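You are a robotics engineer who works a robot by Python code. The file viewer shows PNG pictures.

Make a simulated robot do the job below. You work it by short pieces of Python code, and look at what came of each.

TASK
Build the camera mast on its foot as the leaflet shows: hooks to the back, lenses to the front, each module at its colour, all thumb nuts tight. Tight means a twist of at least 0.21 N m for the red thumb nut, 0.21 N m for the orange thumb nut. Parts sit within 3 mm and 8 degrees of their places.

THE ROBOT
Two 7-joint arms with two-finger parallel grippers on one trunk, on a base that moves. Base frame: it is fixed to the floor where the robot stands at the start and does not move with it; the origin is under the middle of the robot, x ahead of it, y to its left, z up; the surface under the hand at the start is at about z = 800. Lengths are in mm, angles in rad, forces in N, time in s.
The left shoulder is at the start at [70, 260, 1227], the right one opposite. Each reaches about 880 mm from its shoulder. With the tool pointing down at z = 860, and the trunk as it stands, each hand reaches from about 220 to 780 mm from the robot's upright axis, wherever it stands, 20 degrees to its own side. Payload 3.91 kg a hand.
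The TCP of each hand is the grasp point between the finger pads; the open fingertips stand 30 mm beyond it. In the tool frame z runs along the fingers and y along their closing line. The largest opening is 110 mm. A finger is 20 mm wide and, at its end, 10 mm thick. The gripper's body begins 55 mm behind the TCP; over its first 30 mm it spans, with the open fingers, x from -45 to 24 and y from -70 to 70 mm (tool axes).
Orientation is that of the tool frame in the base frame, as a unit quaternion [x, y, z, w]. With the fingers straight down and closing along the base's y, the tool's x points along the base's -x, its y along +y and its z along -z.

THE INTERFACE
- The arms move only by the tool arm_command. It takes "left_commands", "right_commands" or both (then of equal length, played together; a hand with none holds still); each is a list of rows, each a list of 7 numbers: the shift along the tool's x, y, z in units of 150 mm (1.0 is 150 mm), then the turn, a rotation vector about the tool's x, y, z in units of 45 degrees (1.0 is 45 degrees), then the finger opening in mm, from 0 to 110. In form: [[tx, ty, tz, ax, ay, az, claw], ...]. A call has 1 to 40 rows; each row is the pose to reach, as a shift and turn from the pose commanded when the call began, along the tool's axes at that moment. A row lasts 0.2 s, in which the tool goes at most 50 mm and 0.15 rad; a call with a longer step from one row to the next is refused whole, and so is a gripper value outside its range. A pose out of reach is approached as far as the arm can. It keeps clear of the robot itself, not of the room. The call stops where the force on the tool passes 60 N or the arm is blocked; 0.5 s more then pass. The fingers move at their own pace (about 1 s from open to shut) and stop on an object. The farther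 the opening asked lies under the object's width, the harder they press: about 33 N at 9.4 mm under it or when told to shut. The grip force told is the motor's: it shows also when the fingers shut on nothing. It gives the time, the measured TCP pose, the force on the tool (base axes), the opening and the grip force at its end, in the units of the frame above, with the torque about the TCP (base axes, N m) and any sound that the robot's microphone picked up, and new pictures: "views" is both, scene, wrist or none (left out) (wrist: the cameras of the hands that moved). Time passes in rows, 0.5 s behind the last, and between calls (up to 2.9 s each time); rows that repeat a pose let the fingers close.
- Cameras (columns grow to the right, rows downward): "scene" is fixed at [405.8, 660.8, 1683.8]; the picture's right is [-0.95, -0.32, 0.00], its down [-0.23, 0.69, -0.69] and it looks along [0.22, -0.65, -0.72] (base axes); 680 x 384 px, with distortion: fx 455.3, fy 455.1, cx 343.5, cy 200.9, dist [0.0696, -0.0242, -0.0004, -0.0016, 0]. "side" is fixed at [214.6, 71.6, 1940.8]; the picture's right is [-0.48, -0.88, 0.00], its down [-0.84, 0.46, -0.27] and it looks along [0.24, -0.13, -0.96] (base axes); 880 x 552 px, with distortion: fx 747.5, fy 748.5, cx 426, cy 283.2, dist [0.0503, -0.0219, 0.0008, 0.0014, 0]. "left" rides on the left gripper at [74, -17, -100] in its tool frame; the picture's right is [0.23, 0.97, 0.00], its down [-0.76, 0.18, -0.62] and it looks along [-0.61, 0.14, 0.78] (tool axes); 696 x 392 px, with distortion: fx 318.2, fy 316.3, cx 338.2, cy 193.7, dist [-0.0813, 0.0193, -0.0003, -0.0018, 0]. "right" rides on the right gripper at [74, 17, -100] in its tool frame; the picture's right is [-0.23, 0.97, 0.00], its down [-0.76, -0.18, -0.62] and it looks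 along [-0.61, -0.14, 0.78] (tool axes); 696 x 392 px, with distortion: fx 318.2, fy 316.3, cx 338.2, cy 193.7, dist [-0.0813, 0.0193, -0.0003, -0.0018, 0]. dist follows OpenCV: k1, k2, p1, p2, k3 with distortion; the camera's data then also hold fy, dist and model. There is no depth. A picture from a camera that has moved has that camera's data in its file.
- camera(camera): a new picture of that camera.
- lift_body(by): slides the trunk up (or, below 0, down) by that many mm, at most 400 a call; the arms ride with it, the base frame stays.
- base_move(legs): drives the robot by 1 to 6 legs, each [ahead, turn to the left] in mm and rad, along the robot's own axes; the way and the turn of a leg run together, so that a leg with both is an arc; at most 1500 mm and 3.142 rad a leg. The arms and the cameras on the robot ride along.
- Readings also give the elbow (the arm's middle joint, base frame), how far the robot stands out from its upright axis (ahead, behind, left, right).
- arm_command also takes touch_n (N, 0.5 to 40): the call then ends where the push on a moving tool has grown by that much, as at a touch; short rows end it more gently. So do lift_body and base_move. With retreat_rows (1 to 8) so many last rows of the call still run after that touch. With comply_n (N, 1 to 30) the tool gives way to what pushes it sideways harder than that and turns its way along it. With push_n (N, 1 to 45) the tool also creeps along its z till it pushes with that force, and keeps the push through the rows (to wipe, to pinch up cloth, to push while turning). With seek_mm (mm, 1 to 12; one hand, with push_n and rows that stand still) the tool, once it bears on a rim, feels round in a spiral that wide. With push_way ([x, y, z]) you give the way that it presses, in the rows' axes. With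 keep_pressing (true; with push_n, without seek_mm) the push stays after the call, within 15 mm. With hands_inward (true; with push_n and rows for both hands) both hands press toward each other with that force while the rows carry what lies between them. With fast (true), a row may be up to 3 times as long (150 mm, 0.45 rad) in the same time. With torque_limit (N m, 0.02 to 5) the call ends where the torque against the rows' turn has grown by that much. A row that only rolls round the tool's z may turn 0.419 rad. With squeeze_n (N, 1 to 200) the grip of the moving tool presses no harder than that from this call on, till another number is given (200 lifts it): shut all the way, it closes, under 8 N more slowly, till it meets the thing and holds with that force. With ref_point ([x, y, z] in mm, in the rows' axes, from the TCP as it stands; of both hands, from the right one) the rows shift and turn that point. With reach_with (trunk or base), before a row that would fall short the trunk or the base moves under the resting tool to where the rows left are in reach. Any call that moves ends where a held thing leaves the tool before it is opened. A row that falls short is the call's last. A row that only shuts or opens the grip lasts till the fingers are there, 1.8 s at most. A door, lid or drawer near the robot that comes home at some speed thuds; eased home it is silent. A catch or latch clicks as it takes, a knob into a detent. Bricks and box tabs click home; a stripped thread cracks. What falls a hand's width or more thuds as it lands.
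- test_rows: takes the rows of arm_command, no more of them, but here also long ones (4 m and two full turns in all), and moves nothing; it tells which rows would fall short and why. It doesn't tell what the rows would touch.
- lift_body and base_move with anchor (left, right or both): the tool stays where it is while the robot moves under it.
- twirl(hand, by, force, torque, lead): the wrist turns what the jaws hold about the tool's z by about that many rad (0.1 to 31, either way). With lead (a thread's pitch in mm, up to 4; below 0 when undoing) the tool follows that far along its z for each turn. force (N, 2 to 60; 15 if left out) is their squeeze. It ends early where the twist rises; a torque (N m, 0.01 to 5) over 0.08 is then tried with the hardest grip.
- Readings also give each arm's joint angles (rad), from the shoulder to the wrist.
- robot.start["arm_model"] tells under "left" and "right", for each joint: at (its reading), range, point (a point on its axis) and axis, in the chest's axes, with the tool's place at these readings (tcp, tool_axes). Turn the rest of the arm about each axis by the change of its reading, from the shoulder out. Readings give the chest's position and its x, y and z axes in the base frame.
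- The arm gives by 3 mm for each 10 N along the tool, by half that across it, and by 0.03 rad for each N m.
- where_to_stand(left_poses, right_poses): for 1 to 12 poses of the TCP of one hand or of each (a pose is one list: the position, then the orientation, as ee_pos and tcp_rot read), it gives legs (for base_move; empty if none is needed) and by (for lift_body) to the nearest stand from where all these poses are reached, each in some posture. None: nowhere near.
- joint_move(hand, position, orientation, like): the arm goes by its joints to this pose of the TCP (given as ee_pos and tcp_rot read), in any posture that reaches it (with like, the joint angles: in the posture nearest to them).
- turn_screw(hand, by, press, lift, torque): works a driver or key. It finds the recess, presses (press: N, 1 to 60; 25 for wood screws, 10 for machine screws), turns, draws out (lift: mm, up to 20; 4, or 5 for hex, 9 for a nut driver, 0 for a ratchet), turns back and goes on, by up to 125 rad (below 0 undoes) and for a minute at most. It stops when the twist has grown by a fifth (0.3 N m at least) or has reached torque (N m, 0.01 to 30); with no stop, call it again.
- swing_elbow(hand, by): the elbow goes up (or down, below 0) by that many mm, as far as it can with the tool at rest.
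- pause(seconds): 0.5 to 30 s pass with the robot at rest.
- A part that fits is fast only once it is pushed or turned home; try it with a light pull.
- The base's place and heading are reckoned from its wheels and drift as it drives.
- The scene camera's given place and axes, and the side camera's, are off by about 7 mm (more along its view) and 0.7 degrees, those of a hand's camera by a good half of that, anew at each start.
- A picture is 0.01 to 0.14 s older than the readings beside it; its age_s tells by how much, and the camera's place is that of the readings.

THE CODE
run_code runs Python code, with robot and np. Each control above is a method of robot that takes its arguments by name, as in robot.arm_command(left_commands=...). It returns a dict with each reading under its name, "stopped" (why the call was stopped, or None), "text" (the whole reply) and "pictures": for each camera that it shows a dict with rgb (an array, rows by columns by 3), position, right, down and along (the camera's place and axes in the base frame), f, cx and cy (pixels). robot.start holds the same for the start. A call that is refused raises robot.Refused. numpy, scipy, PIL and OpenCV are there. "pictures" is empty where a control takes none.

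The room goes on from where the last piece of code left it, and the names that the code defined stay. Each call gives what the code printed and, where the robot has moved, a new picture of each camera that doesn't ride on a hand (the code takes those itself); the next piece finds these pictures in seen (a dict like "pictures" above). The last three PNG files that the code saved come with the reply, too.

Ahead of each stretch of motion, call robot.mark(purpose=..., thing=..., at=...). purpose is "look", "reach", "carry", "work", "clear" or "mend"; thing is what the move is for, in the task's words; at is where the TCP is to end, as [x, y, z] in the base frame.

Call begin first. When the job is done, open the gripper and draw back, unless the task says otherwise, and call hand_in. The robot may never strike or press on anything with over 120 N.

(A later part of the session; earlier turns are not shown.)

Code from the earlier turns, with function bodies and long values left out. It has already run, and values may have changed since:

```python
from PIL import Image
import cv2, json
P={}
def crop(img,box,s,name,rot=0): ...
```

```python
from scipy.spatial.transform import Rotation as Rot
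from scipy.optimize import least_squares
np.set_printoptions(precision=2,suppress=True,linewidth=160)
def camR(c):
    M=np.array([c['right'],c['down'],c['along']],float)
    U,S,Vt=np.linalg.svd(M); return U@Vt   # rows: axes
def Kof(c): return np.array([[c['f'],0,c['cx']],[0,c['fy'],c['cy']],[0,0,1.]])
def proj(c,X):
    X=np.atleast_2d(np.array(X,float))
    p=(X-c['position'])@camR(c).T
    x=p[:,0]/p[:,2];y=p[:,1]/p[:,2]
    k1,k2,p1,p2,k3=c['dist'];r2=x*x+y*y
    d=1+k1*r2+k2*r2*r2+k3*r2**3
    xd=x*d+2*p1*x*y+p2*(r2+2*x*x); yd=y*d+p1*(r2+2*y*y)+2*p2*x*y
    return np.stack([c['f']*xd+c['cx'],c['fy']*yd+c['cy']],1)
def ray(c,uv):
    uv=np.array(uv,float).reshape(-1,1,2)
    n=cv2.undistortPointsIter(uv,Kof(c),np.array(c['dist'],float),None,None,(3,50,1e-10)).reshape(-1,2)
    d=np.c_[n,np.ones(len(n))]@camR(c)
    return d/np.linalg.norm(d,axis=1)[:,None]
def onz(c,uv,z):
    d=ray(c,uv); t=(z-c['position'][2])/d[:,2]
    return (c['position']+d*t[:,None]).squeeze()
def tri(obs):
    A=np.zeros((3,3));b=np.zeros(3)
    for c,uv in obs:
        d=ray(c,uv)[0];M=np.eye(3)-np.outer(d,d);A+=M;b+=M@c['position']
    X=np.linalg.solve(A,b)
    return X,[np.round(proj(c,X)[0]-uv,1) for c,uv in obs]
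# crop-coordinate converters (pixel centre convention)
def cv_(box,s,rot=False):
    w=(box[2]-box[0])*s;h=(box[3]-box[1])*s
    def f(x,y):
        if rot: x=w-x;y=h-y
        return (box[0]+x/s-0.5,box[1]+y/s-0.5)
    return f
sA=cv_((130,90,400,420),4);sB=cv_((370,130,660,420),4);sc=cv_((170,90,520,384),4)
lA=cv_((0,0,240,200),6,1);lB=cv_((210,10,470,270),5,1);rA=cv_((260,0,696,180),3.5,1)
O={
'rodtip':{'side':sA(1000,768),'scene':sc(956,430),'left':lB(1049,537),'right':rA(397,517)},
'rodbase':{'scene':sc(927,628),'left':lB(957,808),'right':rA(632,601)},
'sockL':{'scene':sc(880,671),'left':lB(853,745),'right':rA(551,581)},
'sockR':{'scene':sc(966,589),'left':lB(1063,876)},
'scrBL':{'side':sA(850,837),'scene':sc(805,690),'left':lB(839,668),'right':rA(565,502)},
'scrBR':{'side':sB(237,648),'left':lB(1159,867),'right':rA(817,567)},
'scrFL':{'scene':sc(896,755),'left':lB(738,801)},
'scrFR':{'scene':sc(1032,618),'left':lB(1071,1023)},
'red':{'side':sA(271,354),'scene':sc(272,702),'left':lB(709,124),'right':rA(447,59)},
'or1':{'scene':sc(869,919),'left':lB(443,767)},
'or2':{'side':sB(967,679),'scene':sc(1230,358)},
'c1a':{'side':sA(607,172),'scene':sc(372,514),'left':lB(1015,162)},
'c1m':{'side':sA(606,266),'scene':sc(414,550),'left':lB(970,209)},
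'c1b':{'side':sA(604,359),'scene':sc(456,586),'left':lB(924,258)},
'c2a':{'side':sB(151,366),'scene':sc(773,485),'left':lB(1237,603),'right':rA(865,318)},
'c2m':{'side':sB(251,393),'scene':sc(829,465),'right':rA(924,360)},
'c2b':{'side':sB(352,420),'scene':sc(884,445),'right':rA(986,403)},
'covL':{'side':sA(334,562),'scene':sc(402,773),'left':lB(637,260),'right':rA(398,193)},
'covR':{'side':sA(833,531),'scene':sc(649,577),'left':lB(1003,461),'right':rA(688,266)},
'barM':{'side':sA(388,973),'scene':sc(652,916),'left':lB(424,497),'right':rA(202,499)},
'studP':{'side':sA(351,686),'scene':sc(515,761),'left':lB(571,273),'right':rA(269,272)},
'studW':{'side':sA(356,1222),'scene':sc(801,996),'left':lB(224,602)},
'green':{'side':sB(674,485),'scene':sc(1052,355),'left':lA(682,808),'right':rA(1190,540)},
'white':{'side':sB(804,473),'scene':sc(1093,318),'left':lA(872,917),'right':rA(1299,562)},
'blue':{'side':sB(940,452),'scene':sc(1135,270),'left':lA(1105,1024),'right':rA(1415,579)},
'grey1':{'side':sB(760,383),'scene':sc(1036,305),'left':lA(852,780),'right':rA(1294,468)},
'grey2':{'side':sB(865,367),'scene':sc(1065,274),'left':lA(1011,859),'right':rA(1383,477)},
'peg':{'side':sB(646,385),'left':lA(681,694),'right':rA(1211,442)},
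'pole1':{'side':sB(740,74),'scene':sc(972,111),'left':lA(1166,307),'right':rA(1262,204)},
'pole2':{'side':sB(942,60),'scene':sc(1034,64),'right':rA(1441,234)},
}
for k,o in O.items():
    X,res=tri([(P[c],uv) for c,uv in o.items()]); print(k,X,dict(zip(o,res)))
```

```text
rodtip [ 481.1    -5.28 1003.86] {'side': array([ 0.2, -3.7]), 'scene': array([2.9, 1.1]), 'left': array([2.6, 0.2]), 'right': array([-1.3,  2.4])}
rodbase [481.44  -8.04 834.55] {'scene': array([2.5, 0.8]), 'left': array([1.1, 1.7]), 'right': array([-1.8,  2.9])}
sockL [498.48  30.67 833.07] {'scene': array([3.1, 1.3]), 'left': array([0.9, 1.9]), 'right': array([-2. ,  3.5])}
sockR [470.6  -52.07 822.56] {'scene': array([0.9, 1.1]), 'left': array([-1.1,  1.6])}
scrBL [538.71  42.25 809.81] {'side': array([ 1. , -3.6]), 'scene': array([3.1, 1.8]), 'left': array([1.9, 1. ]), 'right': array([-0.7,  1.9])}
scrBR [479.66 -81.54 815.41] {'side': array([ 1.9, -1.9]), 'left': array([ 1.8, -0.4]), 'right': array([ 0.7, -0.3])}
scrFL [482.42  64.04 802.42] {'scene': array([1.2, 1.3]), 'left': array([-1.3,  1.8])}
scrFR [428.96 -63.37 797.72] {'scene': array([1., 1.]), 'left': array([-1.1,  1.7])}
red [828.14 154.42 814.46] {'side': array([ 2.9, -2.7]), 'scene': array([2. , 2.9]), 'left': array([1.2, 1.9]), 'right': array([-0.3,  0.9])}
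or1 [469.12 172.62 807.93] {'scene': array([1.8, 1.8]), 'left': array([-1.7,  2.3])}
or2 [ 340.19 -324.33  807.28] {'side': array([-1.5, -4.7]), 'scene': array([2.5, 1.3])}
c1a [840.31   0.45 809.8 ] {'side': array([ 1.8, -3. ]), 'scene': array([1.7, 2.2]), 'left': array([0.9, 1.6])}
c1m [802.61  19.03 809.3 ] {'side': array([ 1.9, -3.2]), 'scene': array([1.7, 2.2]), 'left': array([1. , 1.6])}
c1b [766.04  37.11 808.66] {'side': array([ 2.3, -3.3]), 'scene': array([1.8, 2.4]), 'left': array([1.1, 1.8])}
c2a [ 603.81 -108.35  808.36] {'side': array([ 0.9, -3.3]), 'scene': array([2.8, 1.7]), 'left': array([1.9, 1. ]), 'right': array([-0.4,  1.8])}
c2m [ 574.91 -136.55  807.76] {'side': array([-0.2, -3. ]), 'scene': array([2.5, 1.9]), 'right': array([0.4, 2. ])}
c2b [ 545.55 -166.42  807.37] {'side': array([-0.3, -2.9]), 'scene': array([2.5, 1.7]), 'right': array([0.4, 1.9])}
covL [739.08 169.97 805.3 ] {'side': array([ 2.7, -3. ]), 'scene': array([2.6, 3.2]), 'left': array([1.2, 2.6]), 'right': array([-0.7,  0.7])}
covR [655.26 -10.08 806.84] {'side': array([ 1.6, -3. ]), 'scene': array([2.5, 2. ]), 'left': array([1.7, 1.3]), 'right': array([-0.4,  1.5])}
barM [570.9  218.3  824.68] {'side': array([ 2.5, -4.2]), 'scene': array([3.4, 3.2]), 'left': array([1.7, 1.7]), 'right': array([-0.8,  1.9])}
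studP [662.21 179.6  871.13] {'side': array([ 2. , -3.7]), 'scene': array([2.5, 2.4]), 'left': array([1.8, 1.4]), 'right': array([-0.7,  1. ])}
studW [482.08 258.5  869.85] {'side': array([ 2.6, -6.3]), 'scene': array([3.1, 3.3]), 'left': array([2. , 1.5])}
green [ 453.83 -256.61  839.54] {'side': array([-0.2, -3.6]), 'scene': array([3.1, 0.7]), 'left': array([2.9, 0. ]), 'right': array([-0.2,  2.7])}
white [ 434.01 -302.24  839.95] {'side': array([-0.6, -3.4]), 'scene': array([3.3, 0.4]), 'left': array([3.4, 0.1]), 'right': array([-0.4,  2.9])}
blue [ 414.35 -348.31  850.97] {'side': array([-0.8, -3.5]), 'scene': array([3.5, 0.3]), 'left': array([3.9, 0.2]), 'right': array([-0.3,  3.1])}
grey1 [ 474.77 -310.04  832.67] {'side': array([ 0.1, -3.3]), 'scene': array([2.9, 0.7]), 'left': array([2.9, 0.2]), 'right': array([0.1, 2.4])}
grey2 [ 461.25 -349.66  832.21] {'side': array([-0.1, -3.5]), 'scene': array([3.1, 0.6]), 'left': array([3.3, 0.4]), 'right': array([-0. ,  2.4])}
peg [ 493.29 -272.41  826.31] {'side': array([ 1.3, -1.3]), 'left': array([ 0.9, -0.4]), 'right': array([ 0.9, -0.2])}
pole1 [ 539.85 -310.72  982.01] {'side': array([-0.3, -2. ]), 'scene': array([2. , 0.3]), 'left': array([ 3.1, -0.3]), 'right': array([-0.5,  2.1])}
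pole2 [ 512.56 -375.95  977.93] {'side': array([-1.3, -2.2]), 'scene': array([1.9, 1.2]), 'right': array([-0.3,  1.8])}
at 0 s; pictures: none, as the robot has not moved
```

```python
def corr(c,p):
    # p: 3 shifts (camera axes, mm), 3 turns (camera axes, rad)
    R=camR(c); c2=dict(c); c2['position']=c['position']+p[:3]@R
    R2=Rot.from_rotvec(p[3:]).as_matrix().T@R
    c2['right'],c2['down'],c2['along']=R2; return c2
cams=['scene','side','left','right']
O['peg']={'side':sB(646,385),'left':lA(681,694),'right':rA(1211,442),'scene':sc(988,347)}
names=[k for k in O]
X0=np.array([tri([(P[c],uv) for c,uv in O[k].items()])[0] for k in names])
sig={'scene':[5,5,9,.008,.008,.008],'side':[5,5,9,.008,.008,.008],'left':[2.5,2.5,4,.005,.005,.005],'right':[2.5,2.5,4,.005,.005,.005]}
same=[['c1a','c1m','c1b','c2a','c2m','c2b'],['covL','covR'],['scrBL','scrBR','scrFL','scrFR'],['sockL','sockR','rodbase'],['or1','or2'],['studP','studW'],['pole1','pole2'],['grey1','grey2']]
def f(x):
    C={c:corr(P[c],x[6*i:6*i+6]) for i,c in enumerate(cams)}
    X=dict(zip(names,x[24:].reshape(-1,3)))
    r=[]
    for k in names:
        for c,uv in O[k].items(): r+=list((proj(C[c],X[k])[0]-uv)/0.35)
    for i,c in enumerate(cams): r+=list(x[6*i:6*i+6]/sig[c])
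    for g in same:
        z=np.array([X[k][2] for k in g]); r+=list((z-z.mean())/0.2)
    r+=list((X['rodtip'][:2]-X['rodbase'][:2])/0.5)
    return np.array(r)
s=least_squares(f,np.r_[np.zeros(24),X0.ravel()],loss='soft_l1',x_scale='jac')
C0={c:corr(P[c],s.x[6*i:6*i+6]) for i,c in enumerate(cams)}
CP={c:s.x[6*i:6*i+6].copy() for i,c in enumerate(cams)}
X=dict(zip(names,s.x[24:].reshape(-1,3)))
for c in cams: print(c,CP[c][:3],np.degrees(CP[c][3:]))
for k in names: print(k,X[k],[ (c,np.round(proj(C0[c],X[k])[0]-uv,1).tolist()) for c,uv in O[k].items()])
for nm,uv in dict(BL=(135,98),FL=(130,428),FR=(656,392),BR=(600,62)).items(): print(nm,onz(C0['side'],uv,800))
print('white',onz(C0['side'],sA(157,127),828),'purple',onz(C0['side'],sB(545,762),828),'teal',onz(C0['side'],sB(588,940),828),'yellow',onz(C0['left'],lB(880,1127),828))
print(proj(C0['side'],[P['right']['position'],P['left']['position']]))
```

```text
scene [ 0.19 -3.73 -7.86] [-0.25  0.43 -0.46]
side [-1.21 -2.05 12.94] [0.18 0.16 0.09]
left [ 0.61 -2.1  -1.75] [-0.49  0.12  0.26]
right [0.3  0.88 1.52] [-0.13  0.07 -0.03]
rodtip [ 479.43   -6.96 1007.57] [('side', [-0.1, -0.1]), ('scene', [-0.0, -0.1]), ('left', [-0.2, -0.2]), ('right', [0.0, -0.1])]
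rodbase [479.22  -7.24 837.71] [('scene', [-0.9, 0.2]), ('left', [0.1, 0.2]), ('right', [-0.1, -0.1])]
sockL [495.14  31.   837.66] [('scene', [0.2, 0.1]), ('left', [-0.2, 0.1]), ('right', [0.1, 0.0])]
sockR [462.15 -45.23 837.68] [('scene', [0.0, -0.1]), ('left', [0.0, 0.0])]
scrBL [536.84  40.77 814.54] [('side', [-0.2, 0.2]), ('scene', [-0.1, -0.3]), ('left', [-0.1, -0.2]), ('right', [-0.0, 0.1])]
scrBR [482.81 -82.32 814.54] [('side', [0.0, 0.0]), ('left', [-0.0, -0.1]), ('right', [0.1, 0.1])]
scrFL [474.92  67.99 814.55] [('scene', [-0.1, -0.0]), ('left', [0.0, -0.1])]
scrFR [421.05 -55.7  814.54] [('scene', [-0.1, -0.2]), ('left', [0.1, -0.1])]
red [825.12 152.37 818.42] [('side', [-0.0, 0.0]), ('scene', [-0.0, -0.0]), ('left', [-0.0, 0.1]), ('right', [-0.1, -0.1])]
or1 [462.23 175.02 818.78] [('scene', [0.2, 0.1]), ('left', [-0.1, 0.1])]
or2 [ 336.88 -320.58  818.79] [('side', [0.0, -0.0]), ('scene', [0.0, 0.1])]
c1a [836.1   -0.55 813.53] [('side', [-0.1, -0.0]), ('scene', [-0.1, 0.1]), ('left', [-0.2, -0.2])]
c1m [798.42  18.08 813.52] [('side', [-0.0, 0.0]), ('scene', [-0.1, 0.1]), ('left', [-0.1, -0.0])]
c1b [761.86  36.29 813.52] [('side', [0.2, 0.0]), ('scene', [-0.1, 0.2]), ('left', [0.1, 0.3])]
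c2a [ 601.11 -108.58  813.51] [('side', [0.0, -0.1]), ('scene', [0.2, 0.1]), ('left', [0.1, 0.0]), ('right', [0.0, 0.1])]
c2m [ 571.9  -137.91  813.5 ] [('side', [0.1, 0.0]), ('scene', [0.1, -0.0]), ('right', [0.1, 0.1])]
c2b [ 542.79 -167.43  813.51] [('side', [0.1, 0.0]), ('scene', [-0.1, -0.1]), ('right', [0.1, -0.0])]
covL [736.38 167.78 810.6 ] [('side', [-0.1, 0.0]), ('scene', [0.2, -0.0]), ('left', [-0.2, 1.2]), ('right', [0.0, -0.2])]
covR [653.05 -11.1  810.66] [('side', [0.1, 0.1]), ('scene', [-0.2, 0.2]), ('left', [0.1, 0.1]), ('right', [-0.1, 0.0])]
barM [569.28 215.89 828.36] [('side', [0.1, 0.1]), ('scene', [0.1, 0.2]), ('left', [-0.2, 0.1]), ('right', [0.1, 0.3])]
studP [659.86 177.08 875.06] [('side', [-0.4, -0.1]), ('scene', [0.1, -0.5]), ('left', [0.1, -0.2]), ('right', [-0.1, -0.3])]
studW [479.47 256.09 875.06] [('side', [0.0, -0.3]), ('scene', [-0.1, -0.1]), ('left', [0.5, -0.3])]
green [ 452.04 -255.32  845.  ] [('side', [0.0, -0.1]), ('scene', [-0.0, 0.0]), ('left', [-0.0, -0.4]), ('right', [0.2, 0.1])]
white [ 432.22 -300.28  846.02] [('side', [-0.3, -0.0]), ('scene', [0.1, -0.1]), ('left', [0.0, -0.2]), ('right', [-0.1, 0.1])]
blue [ 412.51 -345.68  857.29] [('side', [-0.2, -0.1]), ('scene', [0.4, -0.0]), ('left', [0.0, -0.1]), ('right', [-0.1, 0.1])]
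grey1 [ 472.86 -308.18  838.16] [('side', [0.2, -0.1]), ('scene', [-0.2, 0.1]), ('left', [-0.0, -0.1]), ('right', [0.2, -0.0])]
grey2 [ 459.18 -347.22  838.16] [('side', [0.2, -0.3]), ('scene', [0.1, 0.2]), ('left', [0.1, 0.1]), ('right', [0.1, -0.2])]
peg [ 497.21 -273.93  821.81] [('side', [0.1, 0.1]), ('left', [0.0, 0.1]), ('right', [-0.0, -0.0]), ('scene', [-0.2, -0.1])]
pole1 [ 536.89 -308.72  987.55] [('side', [0.2, 0.7]), ('scene', [-0.1, -0.2]), ('left', [0.2, 0.5]), ('right', [-0.2, 0.0])]
pole2 [ 508.92 -372.02  987.55] [('side', [-0.2, 0.0]), ('scene', [0.1, 0.0]), ('right', [-0.2, 0.0])]
BL [1016.7   184.87  800.  ]
FL [516.29 402.95 800.  ]
FR [ 185.92 -307.62  800.  ]
BR [ 700.49 -535.07  800.  ]
white [932.6  150.96 828.  ] purple [ 384.8  -160.83  828.  ] teal [ 318.95 -140.44  828.  ] yellow [371.09   2.5  828.  ]
[[713.93 139.63]
 [447.87 455.46]]
at 0 s; pictures: none, as the robot has not moved
```

```python
TH=np.radians(-24.9)
V=np.array([np.cos(TH),np.sin(TH),0]);U=np.array([np.sin(TH),-np.cos(TH),0]);Z=np.array([0,0,1.])
def uvz(p): p=np.array(p);return np.array([p@U,p@V,p[2]])
def W(u,v,z): return u*U+v*V+z*Z
def Rt(yaw,tilt=0):
    # yaw (deg, base frame): way the hand camera faces; tilt>0: fingertips swing forward (wrist stays back)
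    R0=np.array([[-1,0,0],[0,1,0],[0,0,-1.]])
    return Rot.from_euler('z',yaw,degrees=True).as_matrix()@Rot.from_euler('y',-tilt,degrees=True).as_matrix()@R0
def Q(R): return Rot.from_matrix(R).as_quat().tolist()
def pose(p,R): return list(map(float,p))+Q(R)
for k in names: print(k,uvz(X[k]))
T=-24.9
L=[pose([935,151,835],Rt(0)),pose([828,152,835],Rt(T)),pose([801,18,835],Rt(T+90)),pose([479,-7,1080],Rt(T)),pose([371,2,835],Rt(T)),pose([462,175,835],Rt(T)),pose([569,216,840],Rt(T+90))]
Rr=[pose([509,-372,990],Rt(T)),pose([537,-309,1040],Rt(T)),pose([412,-346,860],Rt(T)),pose([479,-7,1080],Rt(T)),pose([319,-140,835],Rt(T)),pose([337,-320,835],Rt(T)),pose([572,-138,835],Rt(T-20))]
for a,b in [(L,Rr),(L,None),(L[:1],None),(L[1:],Rr)]:
    try:
        kw={'left_poses':a}
        if b: kw['right_poses']=b
        r=robot.where_to_stand(**kw); print(r['text'])
    except Exception as e: print('ERR',e)
for z in [200,250,300,350]: print(z,onz(C0['side'],[(490,440),(378,540),(590,495)],z))
crop(P['side']['rgb'],(360,300,880,552),3,'a.png')
crop(P['side']['rgb'],(560,0,880,200),4,'b.png')
```

```text
rodtip [-195.55  437.79 1007.57]
rodbase [-195.2   437.72  837.71]
sockL [-236.59  436.07  837.66]
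sockR [-153.56  438.23  837.68]
scrBL [-263.01  469.77  814.54]
scrBR [-128.61  472.59  814.54]
scrFL [-261.63  402.15  814.55]
scrFR [-126.76  405.36  814.54]
red [-485.61  684.26  818.42]
or1 [-353.37  345.57  818.78]
or2 [148.94 440.54 818.79]
c1a [-351.53  758.61  813.53]
c1m [-352.56  716.59  813.52]
c1b [-353.69  675.76  813.52]
c2a [-154.6   590.95  813.51]
c2m [-115.7   576.81  813.5 ]
c2b [-76.67 562.83 813.51]
covL [-462.22  597.28  810.6 ]
covR [-264.89  597.02  810.66]
barM [-435.51  425.47  828.36]
studP [-438.44  523.97  875.06]
studW [-434.16  327.08  875.06]
green [ 41.26 517.52 845.  ]
white [ 90.38 518.47 846.02]
blue [139.86 519.71 857.29]
grey1 [ 80.44 558.66 838.16]
grey2 [121.62 562.69 838.16]
peg [ 39.12 566.33 821.81]
pole1 [ 53.97 616.96 987.55]
pole2 [123.16 618.25 987.55]
legs: None
by: None
legs: [[0.0, 0.321], [237.2, 0.0], [0.0, -0.845]]
by: 100.0
legs: [[0.0, 0.244], [309.2, 0.0], [0.0, -0.506]]
by: -100.0
legs: None
by: None
200 [[ 256.6  -119.86  200.  ]
 [ 190.71  201.2   200.  ]
 [  48.46 -253.94  200.  ]]
250 [[ 255.54 -114.37  250.  ]
 [ 191.55  197.41  250.  ]
 [  53.42 -244.57  250.  ]]
300 [[ 254.48 -108.88  300.  ]
 [ 192.4   193.62  300.  ]
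 [  58.38 -235.2   300.  ]]
350 [[ 253.42 -103.38  350.  ]
 [ 193.25  189.82  350.  ]
 [  63.34 -225.83  350.  ]]
at 0 s; pictures: scene, side, a.png, b.png
```

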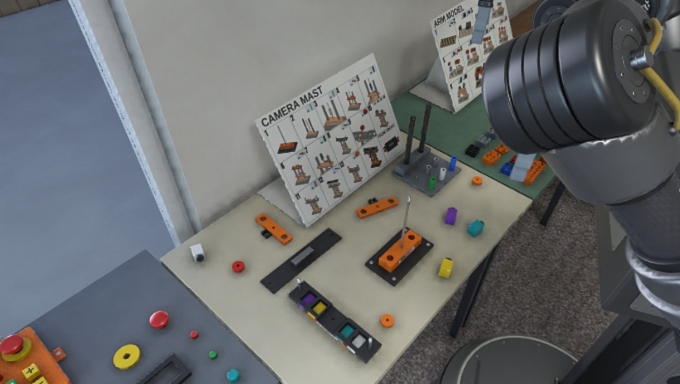

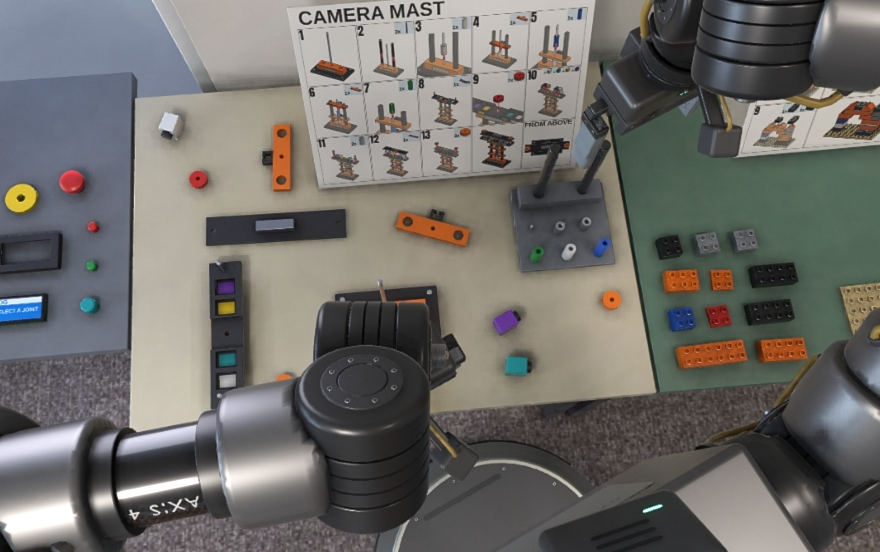

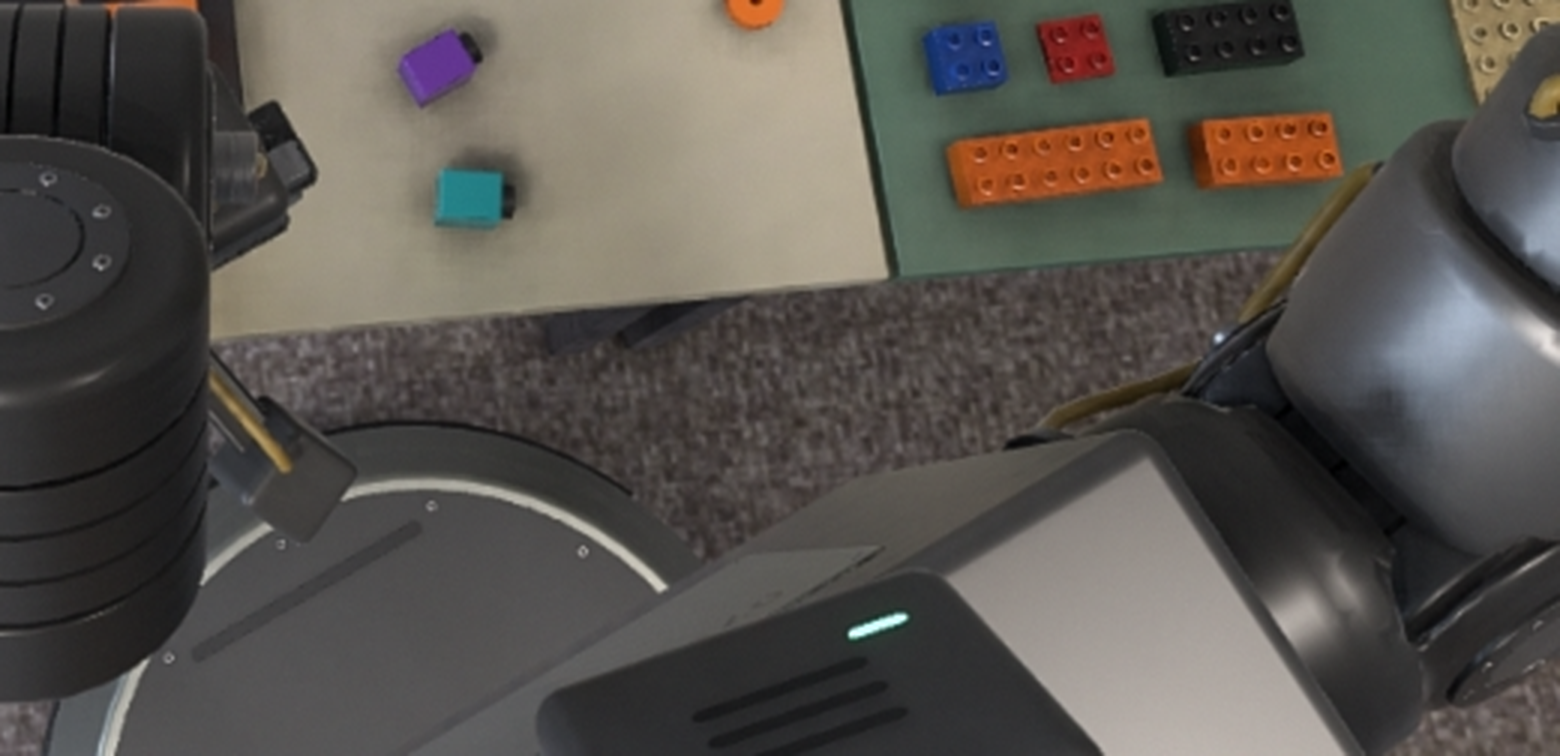

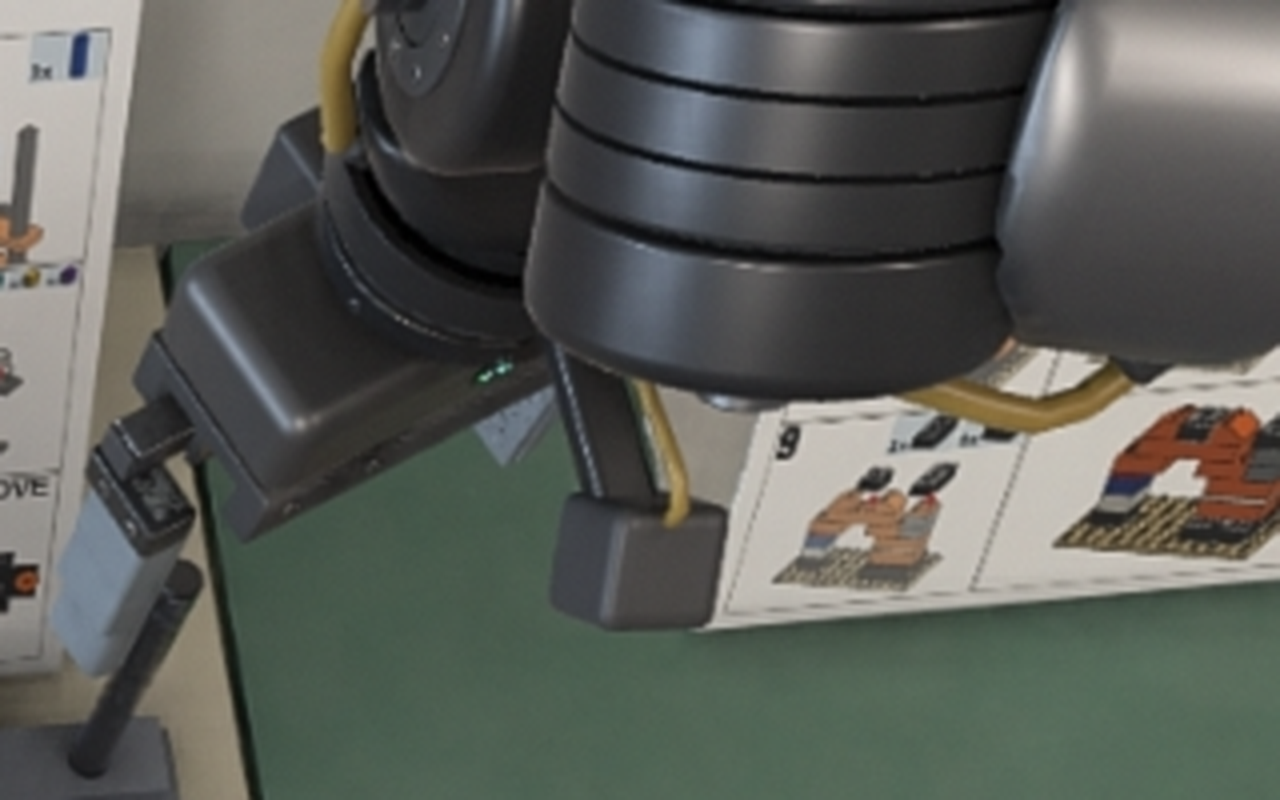

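```python
AM=robot.start['arm_model']
def rodr(a,t):
    K=np.array([[0,-a[2],a[1]],[a[2],0,-a[0]],[-a[1],a[0],0]]);return np.eye(3)+np.sin(t)*K+(1-np.cos(t))*K@K
AX={h:np.array(AM[h]['axis'])/np.linalg.norm(AM[h]['axis'],axis=1)[:,None] for h in AM}
PT={h:np.array(AM[h]['point']) for h in AM}; Q0={h:np.array(AM[h]['at']) for h in AM}; RG={h:np.array(AM[h]['range']) for h in AM}
def fk(h,q,full=False):
    R=np.eye(3);t=np.zeros(3);pts=[];axs=[]
    for i in range(7):
        pts.append(R@PT[h][i]+t);axs.append(R@AX[h][i])
        Ri=rodr(AX[h][i],q[i]-Q0[h][i]); t=t+R@(PT[h][i]-Ri@PT[h][i]); R=R@Ri
    p=R@np.array(AM[h]['tcp'])+t; Rr=R@np.array(AM[h]['tool_axes']).T
    return (p,Rr,np.array(pts),np.array(axs)) if full else (p,Rr)
def ik(h,p,R,q0,it=60,cent=0.15):
    q=np.array(q0,float);lo,hi=RG[h].T;mid=(lo+hi)/2;hw=(hi-lo)/2
    for k in range(it):
        pp,RR,pts,axs=fk(h,q,True)
        e=np.r_[(p-pp)/300,Rot.from_matrix(R@RR.T).as_rotvec()]
        J=np.vstack([np.cross(axs,pp-pts).T/300,axs.T])
        Ji=J.T@np.linalg.inv(J@J.T+1e-3*np.eye(6))
        g=-((q-mid)/hw)**5*cent*(k<it-10)
        dq=Ji@e+(np.eye(7)-np.linalg.pinv(J)@J)@g
        n=np.abs(dq).max()
        if n>0.3:dq*=0.3/n
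        q=np.clip(q+dq,lo,hi)
    pp,RR=fk(h,q)
    err=np.linalg.norm(p-pp)+300*np.linalg.norm(Rot.from_matrix(R@RR.T).as_rotvec())
    return q,err,np.min(np.minimum(q-lo,hi-q))
rng=np.random.default_rng(0)
def sols(h,p,R,n=10):
    out=[]
    for i in range(n):
        q,e,m=ik(h,p,R,rng.uniform(*RG[h].T) if i else Q0[h])
        if e<2 and not any(np.abs(q-o[0]).max()<0.3 for o in out): out.append((q,m,fk(h,q,True)[2][3]))
    return sorted(out,key=lambda o:-o[1])
import time;t0=time.time()
# chest-frame tests: foot straight ahead
for h in ['right','left']:
  for yaw in [0,90,180,-90]:
    for p in [(370,0,-230),]:
        print(h,yaw,p)
        for q,m,el in sols(h,np.array(p,float),Rt(yaw)): print('   ',q,round(m,2),el)
print(time.time()-t0)
```

```text
right 0 (370, 0, -230)
    [ 1.99 -0.06 -1.91  2.08 -1.06  0.19 -2.59] 0.34 [ 418.05 -207.56  142.  ]
right 90 (370, 0, -230)
    [ 1.95 -0.05 -1.87  2.08 -1.11  0.18  2.11] 0.35 [ 422.52 -210.98  131.81]
right 180 (370, 0, -230)
    [ 1.97 -0.06 -1.89  2.08 -1.09  0.19  0.54] 0.35 [ 420.52 -209.44  136.48]
right -90 (370, 0, -230)
left 0 (370, 0, -230)
    [ 1.99 -0.06 -1.91  2.08 -1.05  0.19 -2.59] 0.34 [417.46 207.22 143.02]
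left 90 (370, 0, -230)
    [ 1.96 -0.06 -1.88  2.08 -1.09  0.19 -1.03] 0.35 [421.17 210.1  134.76]
left 180 (370, 0, -230)
    [ 1.96 -0.05 -1.88  2.08 -1.1   0.19  0.54] 0.35 [421.26 210.14 134.55]
left -90 (370, 0, -230)
    [ 1.95 -0.05 -1.87  2.07 -1.11  0.19  2.11] 0.35 [422.42 211.06 131.83]
3.9267418384552
at 0 s; pictures: none, as the robot has not moved
```

```python
sL=cv_((280,0,610,200),4.5); cL=cv_((240,40,420,240),6); rL=cv_((260,90,520,260),5,1)
for nm,o in dict(BL={'side':sL(175,848),'scene':cL(402,1128),'left':lB(1019,347)},TL={'side':sL(32,37),'scene':cL(86,483)},TR={'scene':cL(799,75),'right':rL(1265,32)},BR={'right':rL(1128,812),'left':lA(1010,602),'side':sB(822,150)}).items():
    x,res=tri([(C0[c],uv) for c,uv in o.items()]);print(nm,uvz(x),res)
def Rp(psi,tilt=0): return Rt(T+psi,tilt)
def tochest(p,R,st):
    u,v,hd,zc=st
    Rb=Rot.from_euler('z',T+hd,degrees=True).as_matrix()
    return Rb.T@(p-W(u,v,zc)),Rb.T@R
jobs={'left':[('c1',(-353,690,832),180,0),('c1 up',(-353,690,950),180,0),('foot hi',(-195,438,1075),90,0),('foot lo',(-195,438,955),90,0),('bar',(-435,425,835),180,0),('bar put',(-195,438,1040),270,0),('red',(-486,684,832),150,0),('white',(-530,785,840),70,0),('whiteput',(-122,438,1060),90,0),('cover',(-364,597,836),90,0),('or1',(-353,345,832),150,0),('yel',(-159,335,840),190,0),('nutL',(-295,436,1080),150,0)],
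'right':[('pole2',(123,618,970),-180,0),('pole2up',(123,618,1030),-180,0),('sock',(-237,436,1030),-180,0),('sp',(90,505,843),-180,-50),('sp hi',(-195,423,1060),-180,-50),('sp lo',(-195,423,872),-180,-50),('c2',(-116,577,832),-110,0),('c2 hi',(-195,438,1060),-90,0),('teal',(-7,348,840),-180,0),('teal put',(-150,438,1060),-270,0),('yel',(-159,335,840),-170,0),('or2',(149,440,832),-150,0),('nutR',(-95,440,1080),-150,0)]}
def seedq(h,psi):
    q=np.array([1.97,-0.06,-1.89,1.8,-1.09,0.19,0.54]); q[6]=0.54+np.radians(abs(psi)-180); return q
def score(st,verbose=False):
    w={}
    for h in jobs:
        for nm,p,psi,tl in jobs[h]:
            pc,Rc=tochest(W(*p),Rp(psi,tl),st)
            q,e,m=ik(h,pc,Rc,seedq(h,psi),it=40)
            w[h[0]+':'+nm]=m if e<2 else -e
            if verbose: print(h,nm,pc,q,round(e,1),round(m,2),fk(h,q,True)[2][3])
    return w
for st in [(-195,80,0,1227),(-195,120,0,1227),(-195,100,0,1150),(-230,100,-10,1227),(-160,110,0,1227),(-140,120,5,1227)]:
    w=score(st);print(st,[(k,round(v,2)) for k,v in sorted(w.items(),key=lambda a:a[1])[:6]])
```

```text
BL [-292.91  658.66  808.6 ] [array([0.9, 0.1]), array([-0.1,  0. ]), array([0.4, 0.3])]
TL [-296.85  807.87 1064.99] [array([-0. , -0.1]), array([0., 0.])]
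TR [ 119.78  815.52 1065.16] [array([0. , 0.1]), array([-0. ,  0.2])]
BR [122.3  668.6  807.32] [array([-0.1, -0.2]), array([-0.5, -0.4]), array([-0.7, -0.4])]
(-195, 80, 0, 1227) [('r:sp lo', np.float64(-449.47)), ('r:sp hi', np.float64(-150.54)), ('l:white', np.float64(-75.13)), ('r:teal', np.float64(0.0)), ('l:or1', np.float64(0.05)), ('l:yel', np.float64(0.07))]
(-195, 120, 0, 1227) [('r:sp lo', np.float64(-522.22)), ('r:sp hi', np.float64(-240.91)), ('r:teal', np.float64(-68.47)), ('l:or1', np.float64(-31.97)), ('l:yel', np.float64(-4.19)), ('l:nutL', np.float64(0.04))]
(-195, 100, 0, 1150) [('r:sp lo', np.float64(-358.54)), ('r:teal', np.float64(-160.66)), ('l:or1', np.float64(-124.33)), ('r:sp hi', np.float64(-55.98)), ('r:sp', np.float64(-35.23)), ('l:bar', np.float64(-9.91))]
(-230, 100, -10, 1227) [('r:sp lo', np.float64(-573.79)), ('r:sp hi', np.float64(-205.59)), ('r:sp', np.float64(-173.19)), ('l:or1', np.float64(-44.85)), ('l:nutL', np.float64(0.01)), ('l:bar', np.float64(0.02))]
(-160, 110, 0, 1227) [('r:sp lo', np.float64(-488.9)), ('r:sp hi', np.float64(-196.82)), ('l:or1', np.float64(-44.8)), ('r:teal', np.float64(-22.24)), ('l:nutL', np.float64(0.0)), ('l:yel', np.float64(0.07))]
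(-140, 120, 5, 1227) [('r:sp lo', np.float64(-465.33)), ('r:sp hi', np.float64(-204.8)), ('r:teal', np.float64(-55.65)), ('l:or1', np.float64(-32.01)), ('l:white', np.float64(-11.05)), ('r:sp', np.float64(0.0))]
at 0 s; pictures: none, as the robot has not moved
```

```python
jobs0=jobs
jobs={'left':[j for j in jobs0['left'] if j[0] in('c1','foot hi','bar put','white','whiteput','or1','nutL')],
'right':[('pole2',(123,618,970),-180,0),('sock',(-237,436,1030),-180,0),('sp',(90,518,850),-180,0),('c2',(-116,577,832),-110,0),('teal',(-7,348,840),-180,0),('teal put',(-150,438,1060),-270,0),('yel',(-159,335,840),-170,0),('nutR',(-95,440,1080),-150,0)]}
res=[]
t0=time.time()
for u in [-260,-200,-140]:
  for v in [90,120,150]:
    for hd in [-10,0,10]:
      for zc in [1250,1330]:
        w=score((u,v,hd,zc)); res.append((min(w.values()),(u,v,hd,zc),[(k,round(float(x),2)) for k,x in sorted(w.items(),key=lambda a:a[1])[:4]]))
  if time.time()-t0>50: break
for r in sorted(res,key=lambda a:-a[0])[:12]: print(r[1:])
print(time.time()-t0)
```

```text
((-260, 90, -10, 1330), [('l:nutL', 0.12), ('l:whiteput', 0.15), ('l:white', 0.2), ('r:sock', 0.21)])
((-260, 90, -10, 1250), [('l:or1', 0.07), ('l:nutL', 0.1), ('r:teal', 0.13), ('l:whiteput', 0.18)])
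((-260, 120, -10, 1330), [('l:nutL', 0.04), ('l:whiteput', 0.11), ('r:nutR', 0.12), ('r:sock', 0.18)])
((-260, 120, -10, 1250), [('l:nutL', 0.02), ('l:or1', 0.02), ('r:teal', 0.05), ('r:nutR', 0.1)])
((-200, 120, 0, 1330), [('l:white', -3.76), ('r:nutR', 0.05), ('l:nutL', 0.06), ('l:whiteput', 0.09)])
((-260, 90, 0, 1250), [('l:white', -10.11), ('r:teal', 0.0), ('l:whiteput', 0.02), ('r:nutR', 0.03)])
((-200, 90, -10, 1330), [('l:nutL', -13.31), ('r:sock', 0.06), ('l:white', 0.14), ('r:yel', 0.2)])
((-260, 150, -10, 1330), [('l:nutL', -23.9), ('r:nutR', 0.02), ('l:whiteput', 0.06), ('r:teal put', 0.12)])
((-200, 120, 0, 1250), [('r:teal', -26.21), ('l:or1', 0.03), ('r:nutR', 0.03), ('l:nutL', 0.04)])
((-200, 90, -10, 1250), [('l:nutL', -26.58), ('l:or1', -16.04), ('r:sock', 0.09), ('r:yel', 0.14)])
((-200, 150, 0, 1330), [('r:nutR', -28.36), ('l:nutL', -21.02), ('l:whiteput', 0.05), ('r:teal put', 0.1)])
((-200, 90, 0, 1250), [('l:white', -29.49), ('r:teal', 0.03), ('l:or1', 0.09), ('r:nutR', 0.13)])
26.35073947906494
at 0 s; pictures: none, as the robot has not moved
```

```python
res=[]
t0=time.time()
for u in [-320,-270]:
  for v in [20,50,80]:
    for hd in [-12,-20,-28]:
      for zc in [1260,1320]:
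        w=score((u,v,hd,zc)); res.append((min(w.values()),(u,v,hd,zc),[(k,round(float(x),2)) for k,x in sorted(w.items(),key=lambda a:a[1])[:4]]))
for r in sorted(res,key=lambda a:-a[0])[:10]: print(r[1:])
for st in [(0,0,24.9,1227),(-280,60,-18,1280)]:
  for nm,p in [('sp',(90,505,843)),('hi',(-195,423,1060)),('lo',(-195,423,872))]:
    for tl in [-30,-50]:
        pc,Rc=tochest(W(*p),Rp(-180,tl),st)
        print(st,nm,tl,pc,[(q,round(m,2),el) for q,m,el in sols('right',pc,Rc,6)][:1])
print('legs',uvz(onz(C0['left'],lB(372,1075),0)),uvz(onz(C0['scene'],sc(1132,985),0)))
```

```text
((-320, 50, -20, 1320), [('l:nutL', 0.21), ('r:sock', 0.21), ('r:c2', 0.22), ('l:whiteput', 0.23)])
((-320, 50, -20, 1260), [('l:or1', 0.18), ('l:nutL', 0.19), ('r:sock', 0.23), ('r:pole2', 0.24)])
((-320, 80, -20, 1320), [('l:nutL', 0.13), ('l:whiteput', 0.2), ('r:sock', 0.21), ('l:or1', 0.22)])
((-270, 80, -12, 1320), [('l:nutL', 0.13), ('l:whiteput', 0.17), ('r:sock', 0.21), ('l:white', 0.22)])
((-320, 80, -20, 1260), [('l:nutL', 0.12), ('l:or1', 0.13), ('l:whiteput', 0.22), ('r:sock', 0.24)])
((-270, 80, -12, 1260), [('l:nutL', 0.12), ('l:or1', 0.12), ('l:whiteput', 0.2), ('r:teal', 0.21)])
((-270, 50, -12, 1260), [('l:white', 0.1), ('l:or1', 0.17), ('l:nutL', 0.2), ('l:whiteput', 0.22)])
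((-320, 50, -12, 1260), [('l:whiteput', 0.09), ('l:white', 0.1), ('r:pole2', 0.23), ('l:or1', 0.26)])
((-320, 80, -12, 1260), [('l:whiteput', 0.07), ('r:teal', 0.22), ('l:or1', 0.23), ('r:nutR', 0.23)])
((-270, 50, -20, 1320), [('l:nutL', 0.07), ('r:sock', 0.09), ('r:c2', 0.1), ('l:or1', 0.23)])
(0, 0, 24.9, 1227) sp -30 [ 420.16 -294.26 -384.  ] [(array([-0.06,  0.21, -0.08,  2.3 , -0.33, -1.79, -2.25]), np.float64(0.21), array([  79.38, -337.3 , -371.5 ]))]
(0, 0, 24.9, 1227) sp -50 [ 420.16 -294.26 -384.  ] []
(0, 0, 24.9, 1227) hi -30 [ 465.78   -1.22 -167.  ] []
(0, 0, 24.9, 1227) hi -50 [ 465.78   -1.22 -167.  ] []
(0, 0, 24.9, 1227) lo -30 [ 465.78   -1.22 -355.  ] [(array([ 1.67, -0.33, -2.17,  1.73, -1.35, -0.32,  0.96]), np.float64(0.07), array([ 419.55, -113.44,   18.92]))]
(0, 0, 24.9, 1227) lo -50 [ 465.78   -1.22 -355.  ] []
(-280, 60, -18, 1280) sp -30 [ 537.56 -214.38 -437.  ] [(array([ 1.03,  0.72, -1.51,  1.82, -0.82, -0.75, -1.16]), np.float64(0.64), array([ 332.13, -485.64, -156.19]))]
(-280, 60, -18, 1280) sp -50 [ 537.56 -214.38 -437.  ] [(array([ 0.72,  0.82, -1.47,  1.89,  0.04, -0.83, -1.89]), np.float64(0.62), array([ 258.41, -515.36, -208.16]))]
(-280, 60, -18, 1280) hi -30 [ 371.5    31.33 -220.  ] [(array([ 2.1 , -0.3 , -1.93,  2.31, -1.19, -0.36,  0.7 ]), np.float64(0.1), array([ 379.93, -119.18,  167.88]))]
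(-280, 60, -18, 1280) hi -50 [ 371.5    31.33 -220.  ] []
(-280, 60, -18, 1280) lo -30 [ 371.5    31.33 -408.  ] [(array([ 0.23,  0.04, -0.93,  2.03, -0.6 , -1.74, -1.92]), np.float64(0.27), array([ 174.15, -251.71, -364.86]))]
(-280, 60, -18, 1280) lo -50 [ 371.5    31.33 -408.  ] [(array([-0.24, -0.22, -0.93,  2.03,  1.06, -0.8 ,  2.36]), np.float64(0.19), array([   2.65, -154.77, -358.47]))]
legs [-544.95  332.41    0.  ] [165.76 354.06   0.  ]
at 0 s; pictures: none, as the robot has not moved
```

```python
jobs={'left':jobs0['left']+[('watch',(-420,438,1100),270,0),('watch2',(-400,438,1060),270,0),('or1b',(-353,345,832),180,0),('greyL',(-295,436,1060),90,0)],
'right':[j for j in jobs0['right'] if not j[0].startswith('sp')]+[('sp',(90,518,860),-180,0),('sp hi',(-195,438,1080),-180,0),('sp lo',(-195,438,955),-180,0),('pur',(-16,417,840),-150,0),('pur put',(-268,437,1060),-270,0),('greyL',(-295,436,1060),-90,0),('greyL',(-295,436,1060),-270,0),('grey',(80,560,850),-90,0),('grey',(80,560,850),-270,0),('pole',(54,617,980),-90,0)]}
w=score((-305,55,-16,1300),True)
```

```text
left c1 [ 597.17  221.17 -468.  ] [ 1.33  0.3  -1.89  1.04 -1.11 -0.   -0.52] 0.0 0.35 [426.66 344.64 -98.18]
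left c1 up [ 597.17  221.17 -350.  ] [ 1.61  0.37 -1.99  1.32 -1.18  0.13 -0.32] 0.0 0.28 [433.37 369.54  -0.03]
left foot hi [ 398.48   -0.17 -225.  ] [ 1.96 -0.04 -1.9   1.99 -1.1   0.23 -0.85] 0.0 0.36 [421.88 217.62 135.5 ]
left foot lo [ 398.48   -0.17 -345.  ] [ 1.65 -0.06 -1.98  1.87 -1.15 -0.04 -0.96] 0.0 0.32 [445.33 207.78  18.48]
left bar [ 319.83  226.95 -465.  ] [ 1.24  0.58 -2.02  2.18 -1.19 -0.58  0.26] 0.0 0.28 [ 379.59  443.47 -120.72]
left bar put [ 398.48   -0.17 -260.  ] [ 1.86 -0.04 -1.91  1.96 -1.14  0.14  2.27] 0.0 0.32 [433.74 215.    98.15]
left red [ 554.74  347.36 -468.  ] [ 1.31  0.63 -1.86  1.27 -1.09 -0.07 -1.16] 0.0 0.38 [380.7  458.17 -91.04]
left white [ 639.7  417.5 -460. ] [ 1.39  0.39 -2.34  0.65 -0.86  0.51 -2.69] 0.0 0.22 [418.69 383.85 -84.34]
left whiteput [ 418.6   -70.34 -240.  ] [ 1.91 -0.21 -1.91  1.71 -1.12  0.28 -0.94] 0.0 0.19 [416.17 153.16 112.64]
left cover [ 504.74  206.11 -464.  ] [ 1.34  0.43 -1.93  1.54 -1.11 -0.19 -1.76] 0.0 0.35 [413.57 393.14 -91.  ]
left or1 [ 265.54  126.08 -468.  ] [ 1.26  0.15 -2.16  2.21 -1.23 -0.62  0.23] 0.0 0.24 [ 423.91  290.27 -133.42]
left yel [ 309.4   -63.17 -460.  ] [ 1.28 -0.27 -2.01  1.68 -1.25 -0.32  0.84] 0.0 0.14 [ 408.35  134.1  -116.43]
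left nutL [ 369.     95.41 -220.  ] [ 1.99  0.19 -1.92  2.3  -1.11  0.14  0.25] 0.0 0.21 [417.92 305.02 144.77]
left watch [ 336.46  216.11 -200.  ] [ 2.11  0.54 -2.    2.51 -1.12  0.14  2.25] 43.3 0.0 [367.07 430.36 163.9 ]
left watch2 [ 341.98  196.89 -240.  ] [ 1.98  0.45 -2.03  2.51 -1.12  0.01  2.27] 10.1 0.0 [398.36 400.63 128.44]
left or1b [ 265.54  126.08 -468.  ] [ 1.26  0.15 -2.16  2.21 -1.23 -0.62  0.75] 0.0 0.24 [ 423.91  290.29 -133.42]
left greyL [ 369.     95.41 -240.  ] [ 1.94  0.18 -1.94  2.29 -1.11  0.09 -0.8 ] 0.0 0.22 [425.42 301.24 126.5 ]
right pole2 [ 659.16 -256.24 -330.  ] [ 1.62  0.27 -2.06  0.92 -1.21  0.32 -1.15] 0.0 0.26 [ 442.   -334.95    2.59]
right pole2up [ 659.16 -256.24 -270.  ] [ 1.75  0.28 -2.11  1.   -1.24  0.4  -1.1 ] 0.0 0.23 [ 437.78 -339.56   49.3 ]
right sock [ 384.98   39.65 -270.  ] [ 1.85 -0.16 -1.91  1.89 -1.12  0.15  0.18] 0.0 0.25 [ 427.49 -172.39   92.5 ]
right c2 [ 553.87  -37.8  -468.  ] [ 1.34 -0.05 -1.98  1.01 -1.12  0.   -1.96] 0.0 0.35 [ 433.03 -210.8   -98.89]
right c2 hi [ 398.48   -0.17 -240.  ] [ 1.93 -0.04 -1.92  1.98 -1.1   0.19 -1.42] 0.0 0.36 [ 426.35 -215.61  122.83]
right teal [ 363.79 -205.69 -460.  ] [ 1.29  0.52 -2.    2.06 -1.17 -0.47 -0.35] 0.0 0.3 [ 396.21 -422.32 -106.03]
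right teal put [ 410.89  -43.43 -240.  ] [ 1.92  0.08 -1.93  2.04 -1.12  0.17  1.66] 0.0 0.35 [ 429.61 -259.87  121.32]
right yel [ 309.4   -63.17 -460.  ] [ 1.31  0.04 -2.08  2.02 -1.2  -0.46 -0.06] 0.0 0.26 [ 432.35 -246.47 -111.84]
right or2 [ 495.23 -330.29 -468.  ] [ 1.3   0.72 -1.88  1.56 -1.08 -0.2  -1.54] 0.0 0.38 [ 361.41 -485.99  -89.59]
right nutR [ 427.97  -95.74 -220.  ] [ 1.97  0.22 -1.95  2.09 -1.13  0.2  -0.54] 0.0 0.34 [ 419.6  -315.49  136.93]
right sp [ 553.94 -252.08 -440.  ] [ 1.4   0.48 -1.92  1.38 -1.12 -0.07 -0.93] 0.0 0.34 [ 412.68 -407.25  -69.94]
right sp hi [ 398.48   -0.17 -220.  ] [ 1.98 -0.03 -1.9   1.99 -1.1   0.24  0.16] 0.0 0.37 [ 420.2  -218.5   140.31]
right sp lo [ 398.48   -0.17 -345.  ] [ 1.65 -0.06 -1.98  1.87 -1.15 -0.04  0.06] 0.0 0.32 [ 445.43 -207.92   18.78]
right pur [ 427.64 -178.02 -460.  ] [ 1.33  0.43 -1.96  1.83 -1.14 -0.33 -1.  ] 0.0 0.32 [ 413.1  -390.64  -96.01]
right pur put [ 377.4    69.73 -240.  ] [ 1.92 -0.22 -1.87  1.84 -1.12  0.23  1.79] 0.0 0.18 [ 413.33 -148.02  116.75]
right greyL [ 369.     95.41 -240.  ] [ 1.93 -0.29 -1.86  1.78 -1.11  0.26 -1.34] 0.0 0.11 [ 404.09 -123.11  117.02]
right greyL [ 369.     95.41 -240.  ] [ 1.92 -0.29 -1.85  1.78 -1.12  0.25  1.8 ] 0.0 0.11 [ 405.34 -123.77  114.18]
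right grey [ 591.56 -230.89 -450.  ] [ 1.44  0.32 -2.09  1.18 -1.    0.09 -2.51] 0.0 0.46 [ 432.13 -355.11  -61.78]
right grey [ 591.56 -230.89 -450.  ] [ 1.38  0.35 -1.92  1.14 -1.12  0.    0.54] 0.0 0.35 [ 426.49 -362.02  -80.64]
right pole [ 639.18 -190.18 -320.  ] [ 1.7   0.19 -2.17  1.11 -1.1   0.36 -2.45] 0.0 0.37 [ 445.23 -307.49   30.97]
at 0 s; pictures: none, as the robot has not moved
```

```python
LAST={}
def show(r,h=None):
    LAST.update({k:v for k,v in r.items() if k not in('pictures','text')})
    s=f"t={r.get('t')} stopped={r.get('stopped')}"
    for hh in ([h] if h else ['left','right']):
        if hh+'_ee_pos' in r:
            p=np.array(r[hh+'_ee_pos']);R=Rot.from_quat(r[hh+'_tcp_rot']).as_matrix()
            psi=np.degrees(np.arctan2(-R[1,0],-R[0,0]))-T
            s+=f"\n {hh}: uvz={uvz(p)} psi={psi:.2f} lean={np.degrees([R[:,2]@U,R[:,2]@V])} F={uvz(r[hh+'_contact_force'])} tq={r[hh+'_torque']} gap={r[hh+'_finger_gap']} gf={r[hh+'_finger_force']} q={r[hh+'_joint angles']}"
    known={'stopped','text','t','pictures','trunk travel left (down, up)','robot x, y, heading','stands out','chest position','chest axes'}
    ex={k:v for k,v in r.items() if k not in known and not any(k==a+'_'+b for a in('left','right') for b in('ee_pos','tcp_rot','contact_force','torque','finger_gap','finger_force','joint angles','elbow'))}
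    if ex: s+=f"\n extra={ex}"
    print(s); return r
robot.mark(purpose='reach',thing='stand in front of the foot',at=[620,-330,1350])
r=show(robot.lift_body(by=65))
r=show(robot.base_move(legs=[[0,float(np.radians(54.9))],[310,0],[0,float(np.radians(-95.8))]]))
print(r['text'])
```

```text
t=1.4 stopped=None
 left: uvz=[-183.72  259.47 1317.4 ] psi=24.90 lean=[ 0.05 -0.1 ] F=[-0.01 -0.45  0.  ] tq=[-0.03, 0.01, -0.01] gap=109.9 gf=0.0 q=[2.339, 0.204, -1.321, 2.129, -1.429, 0.838, -2.623]
 right: uvz=[  76.48  500.97 1348.4 ] psi=24.90 lean=[-0.36 -0.04] F=[-0.22  0.23 -0.2 ] tq=[0.01, -0.04, -0.02] gap=110.2 gf=0.1 q=[-0.466, 2.559, 1.035, 1.913, -1.456, 0.874, 2.7]
t=9.9 stopped=None
 left: uvz=[-259.24  354.94 1319.2 ] psi=-17.77 lean=[0. 0.] F=[-0.14 -0.17  0.5 ] tq=[0.02, -0.02, -0.03] gap=109.9 gf=0.0 q=[2.339, 0.202, -1.321, 2.126, -1.431, 0.838, -2.627]
 right: uvz=[  93.28  360.04 1349.1 ] psi=-17.55 lean=[-0.25  0.33] F=[ 0.04 -0.09 -0.1 ] tq=[0.0, -0.02, 0.0] gap=110.2 gf=0.0 q=[-0.464, 2.56, 1.031, 1.909, -1.456, 0.876, 2.697]
t: 9.9
left_ee_pos: [431.1, 85.7, 1319.2]
left_tcp_rot: [0.364, 0.932, 0.0, 0.0]
left_contact_force: [-0.1, 0.2, 0.5]
left_torque: [0.02, -0.02, -0.03]
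left_finger_gap: 109.9
left_finger_force: 0.0
left_joint angles: [2.339, 0.202, -1.321, 2.126, -1.431, 0.838, -2.627]
left_elbow: [618.3, 254.5, 1560.1]
right_ee_pos: [287.3, -236.2, 1349.1]
right_tcp_rot: [0.362, 0.932, 0.002, 0.003]
right_contact_force: [-0.1, 0.0, -0.1]
right_torque: [0.0, -0.02, 0.0]
right_finger_gap: 110.2
right_finger_force: 0.0
right_joint angles: [-0.464, 2.56, 1.031, 1.909, -1.456, 0.876, 2.697]
right_elbow: [35.4, -229.0, 1580.0]
trunk travel left (down, up): [-802.0, 138.0]
robot x, y, heading: [164.5, 253.9, -0.743]
stands out: [475.0, 284.0, 379.0, 524.0]
chest position: [164.5, 255.7, 1292.3]
chest axes: [[0.7374, -0.6755, -0.0001], [0.6755, 0.7374, 0.0004], [-0.0002, -0.0003, 1.0]]
at 10 s; pictures: scene, side
```

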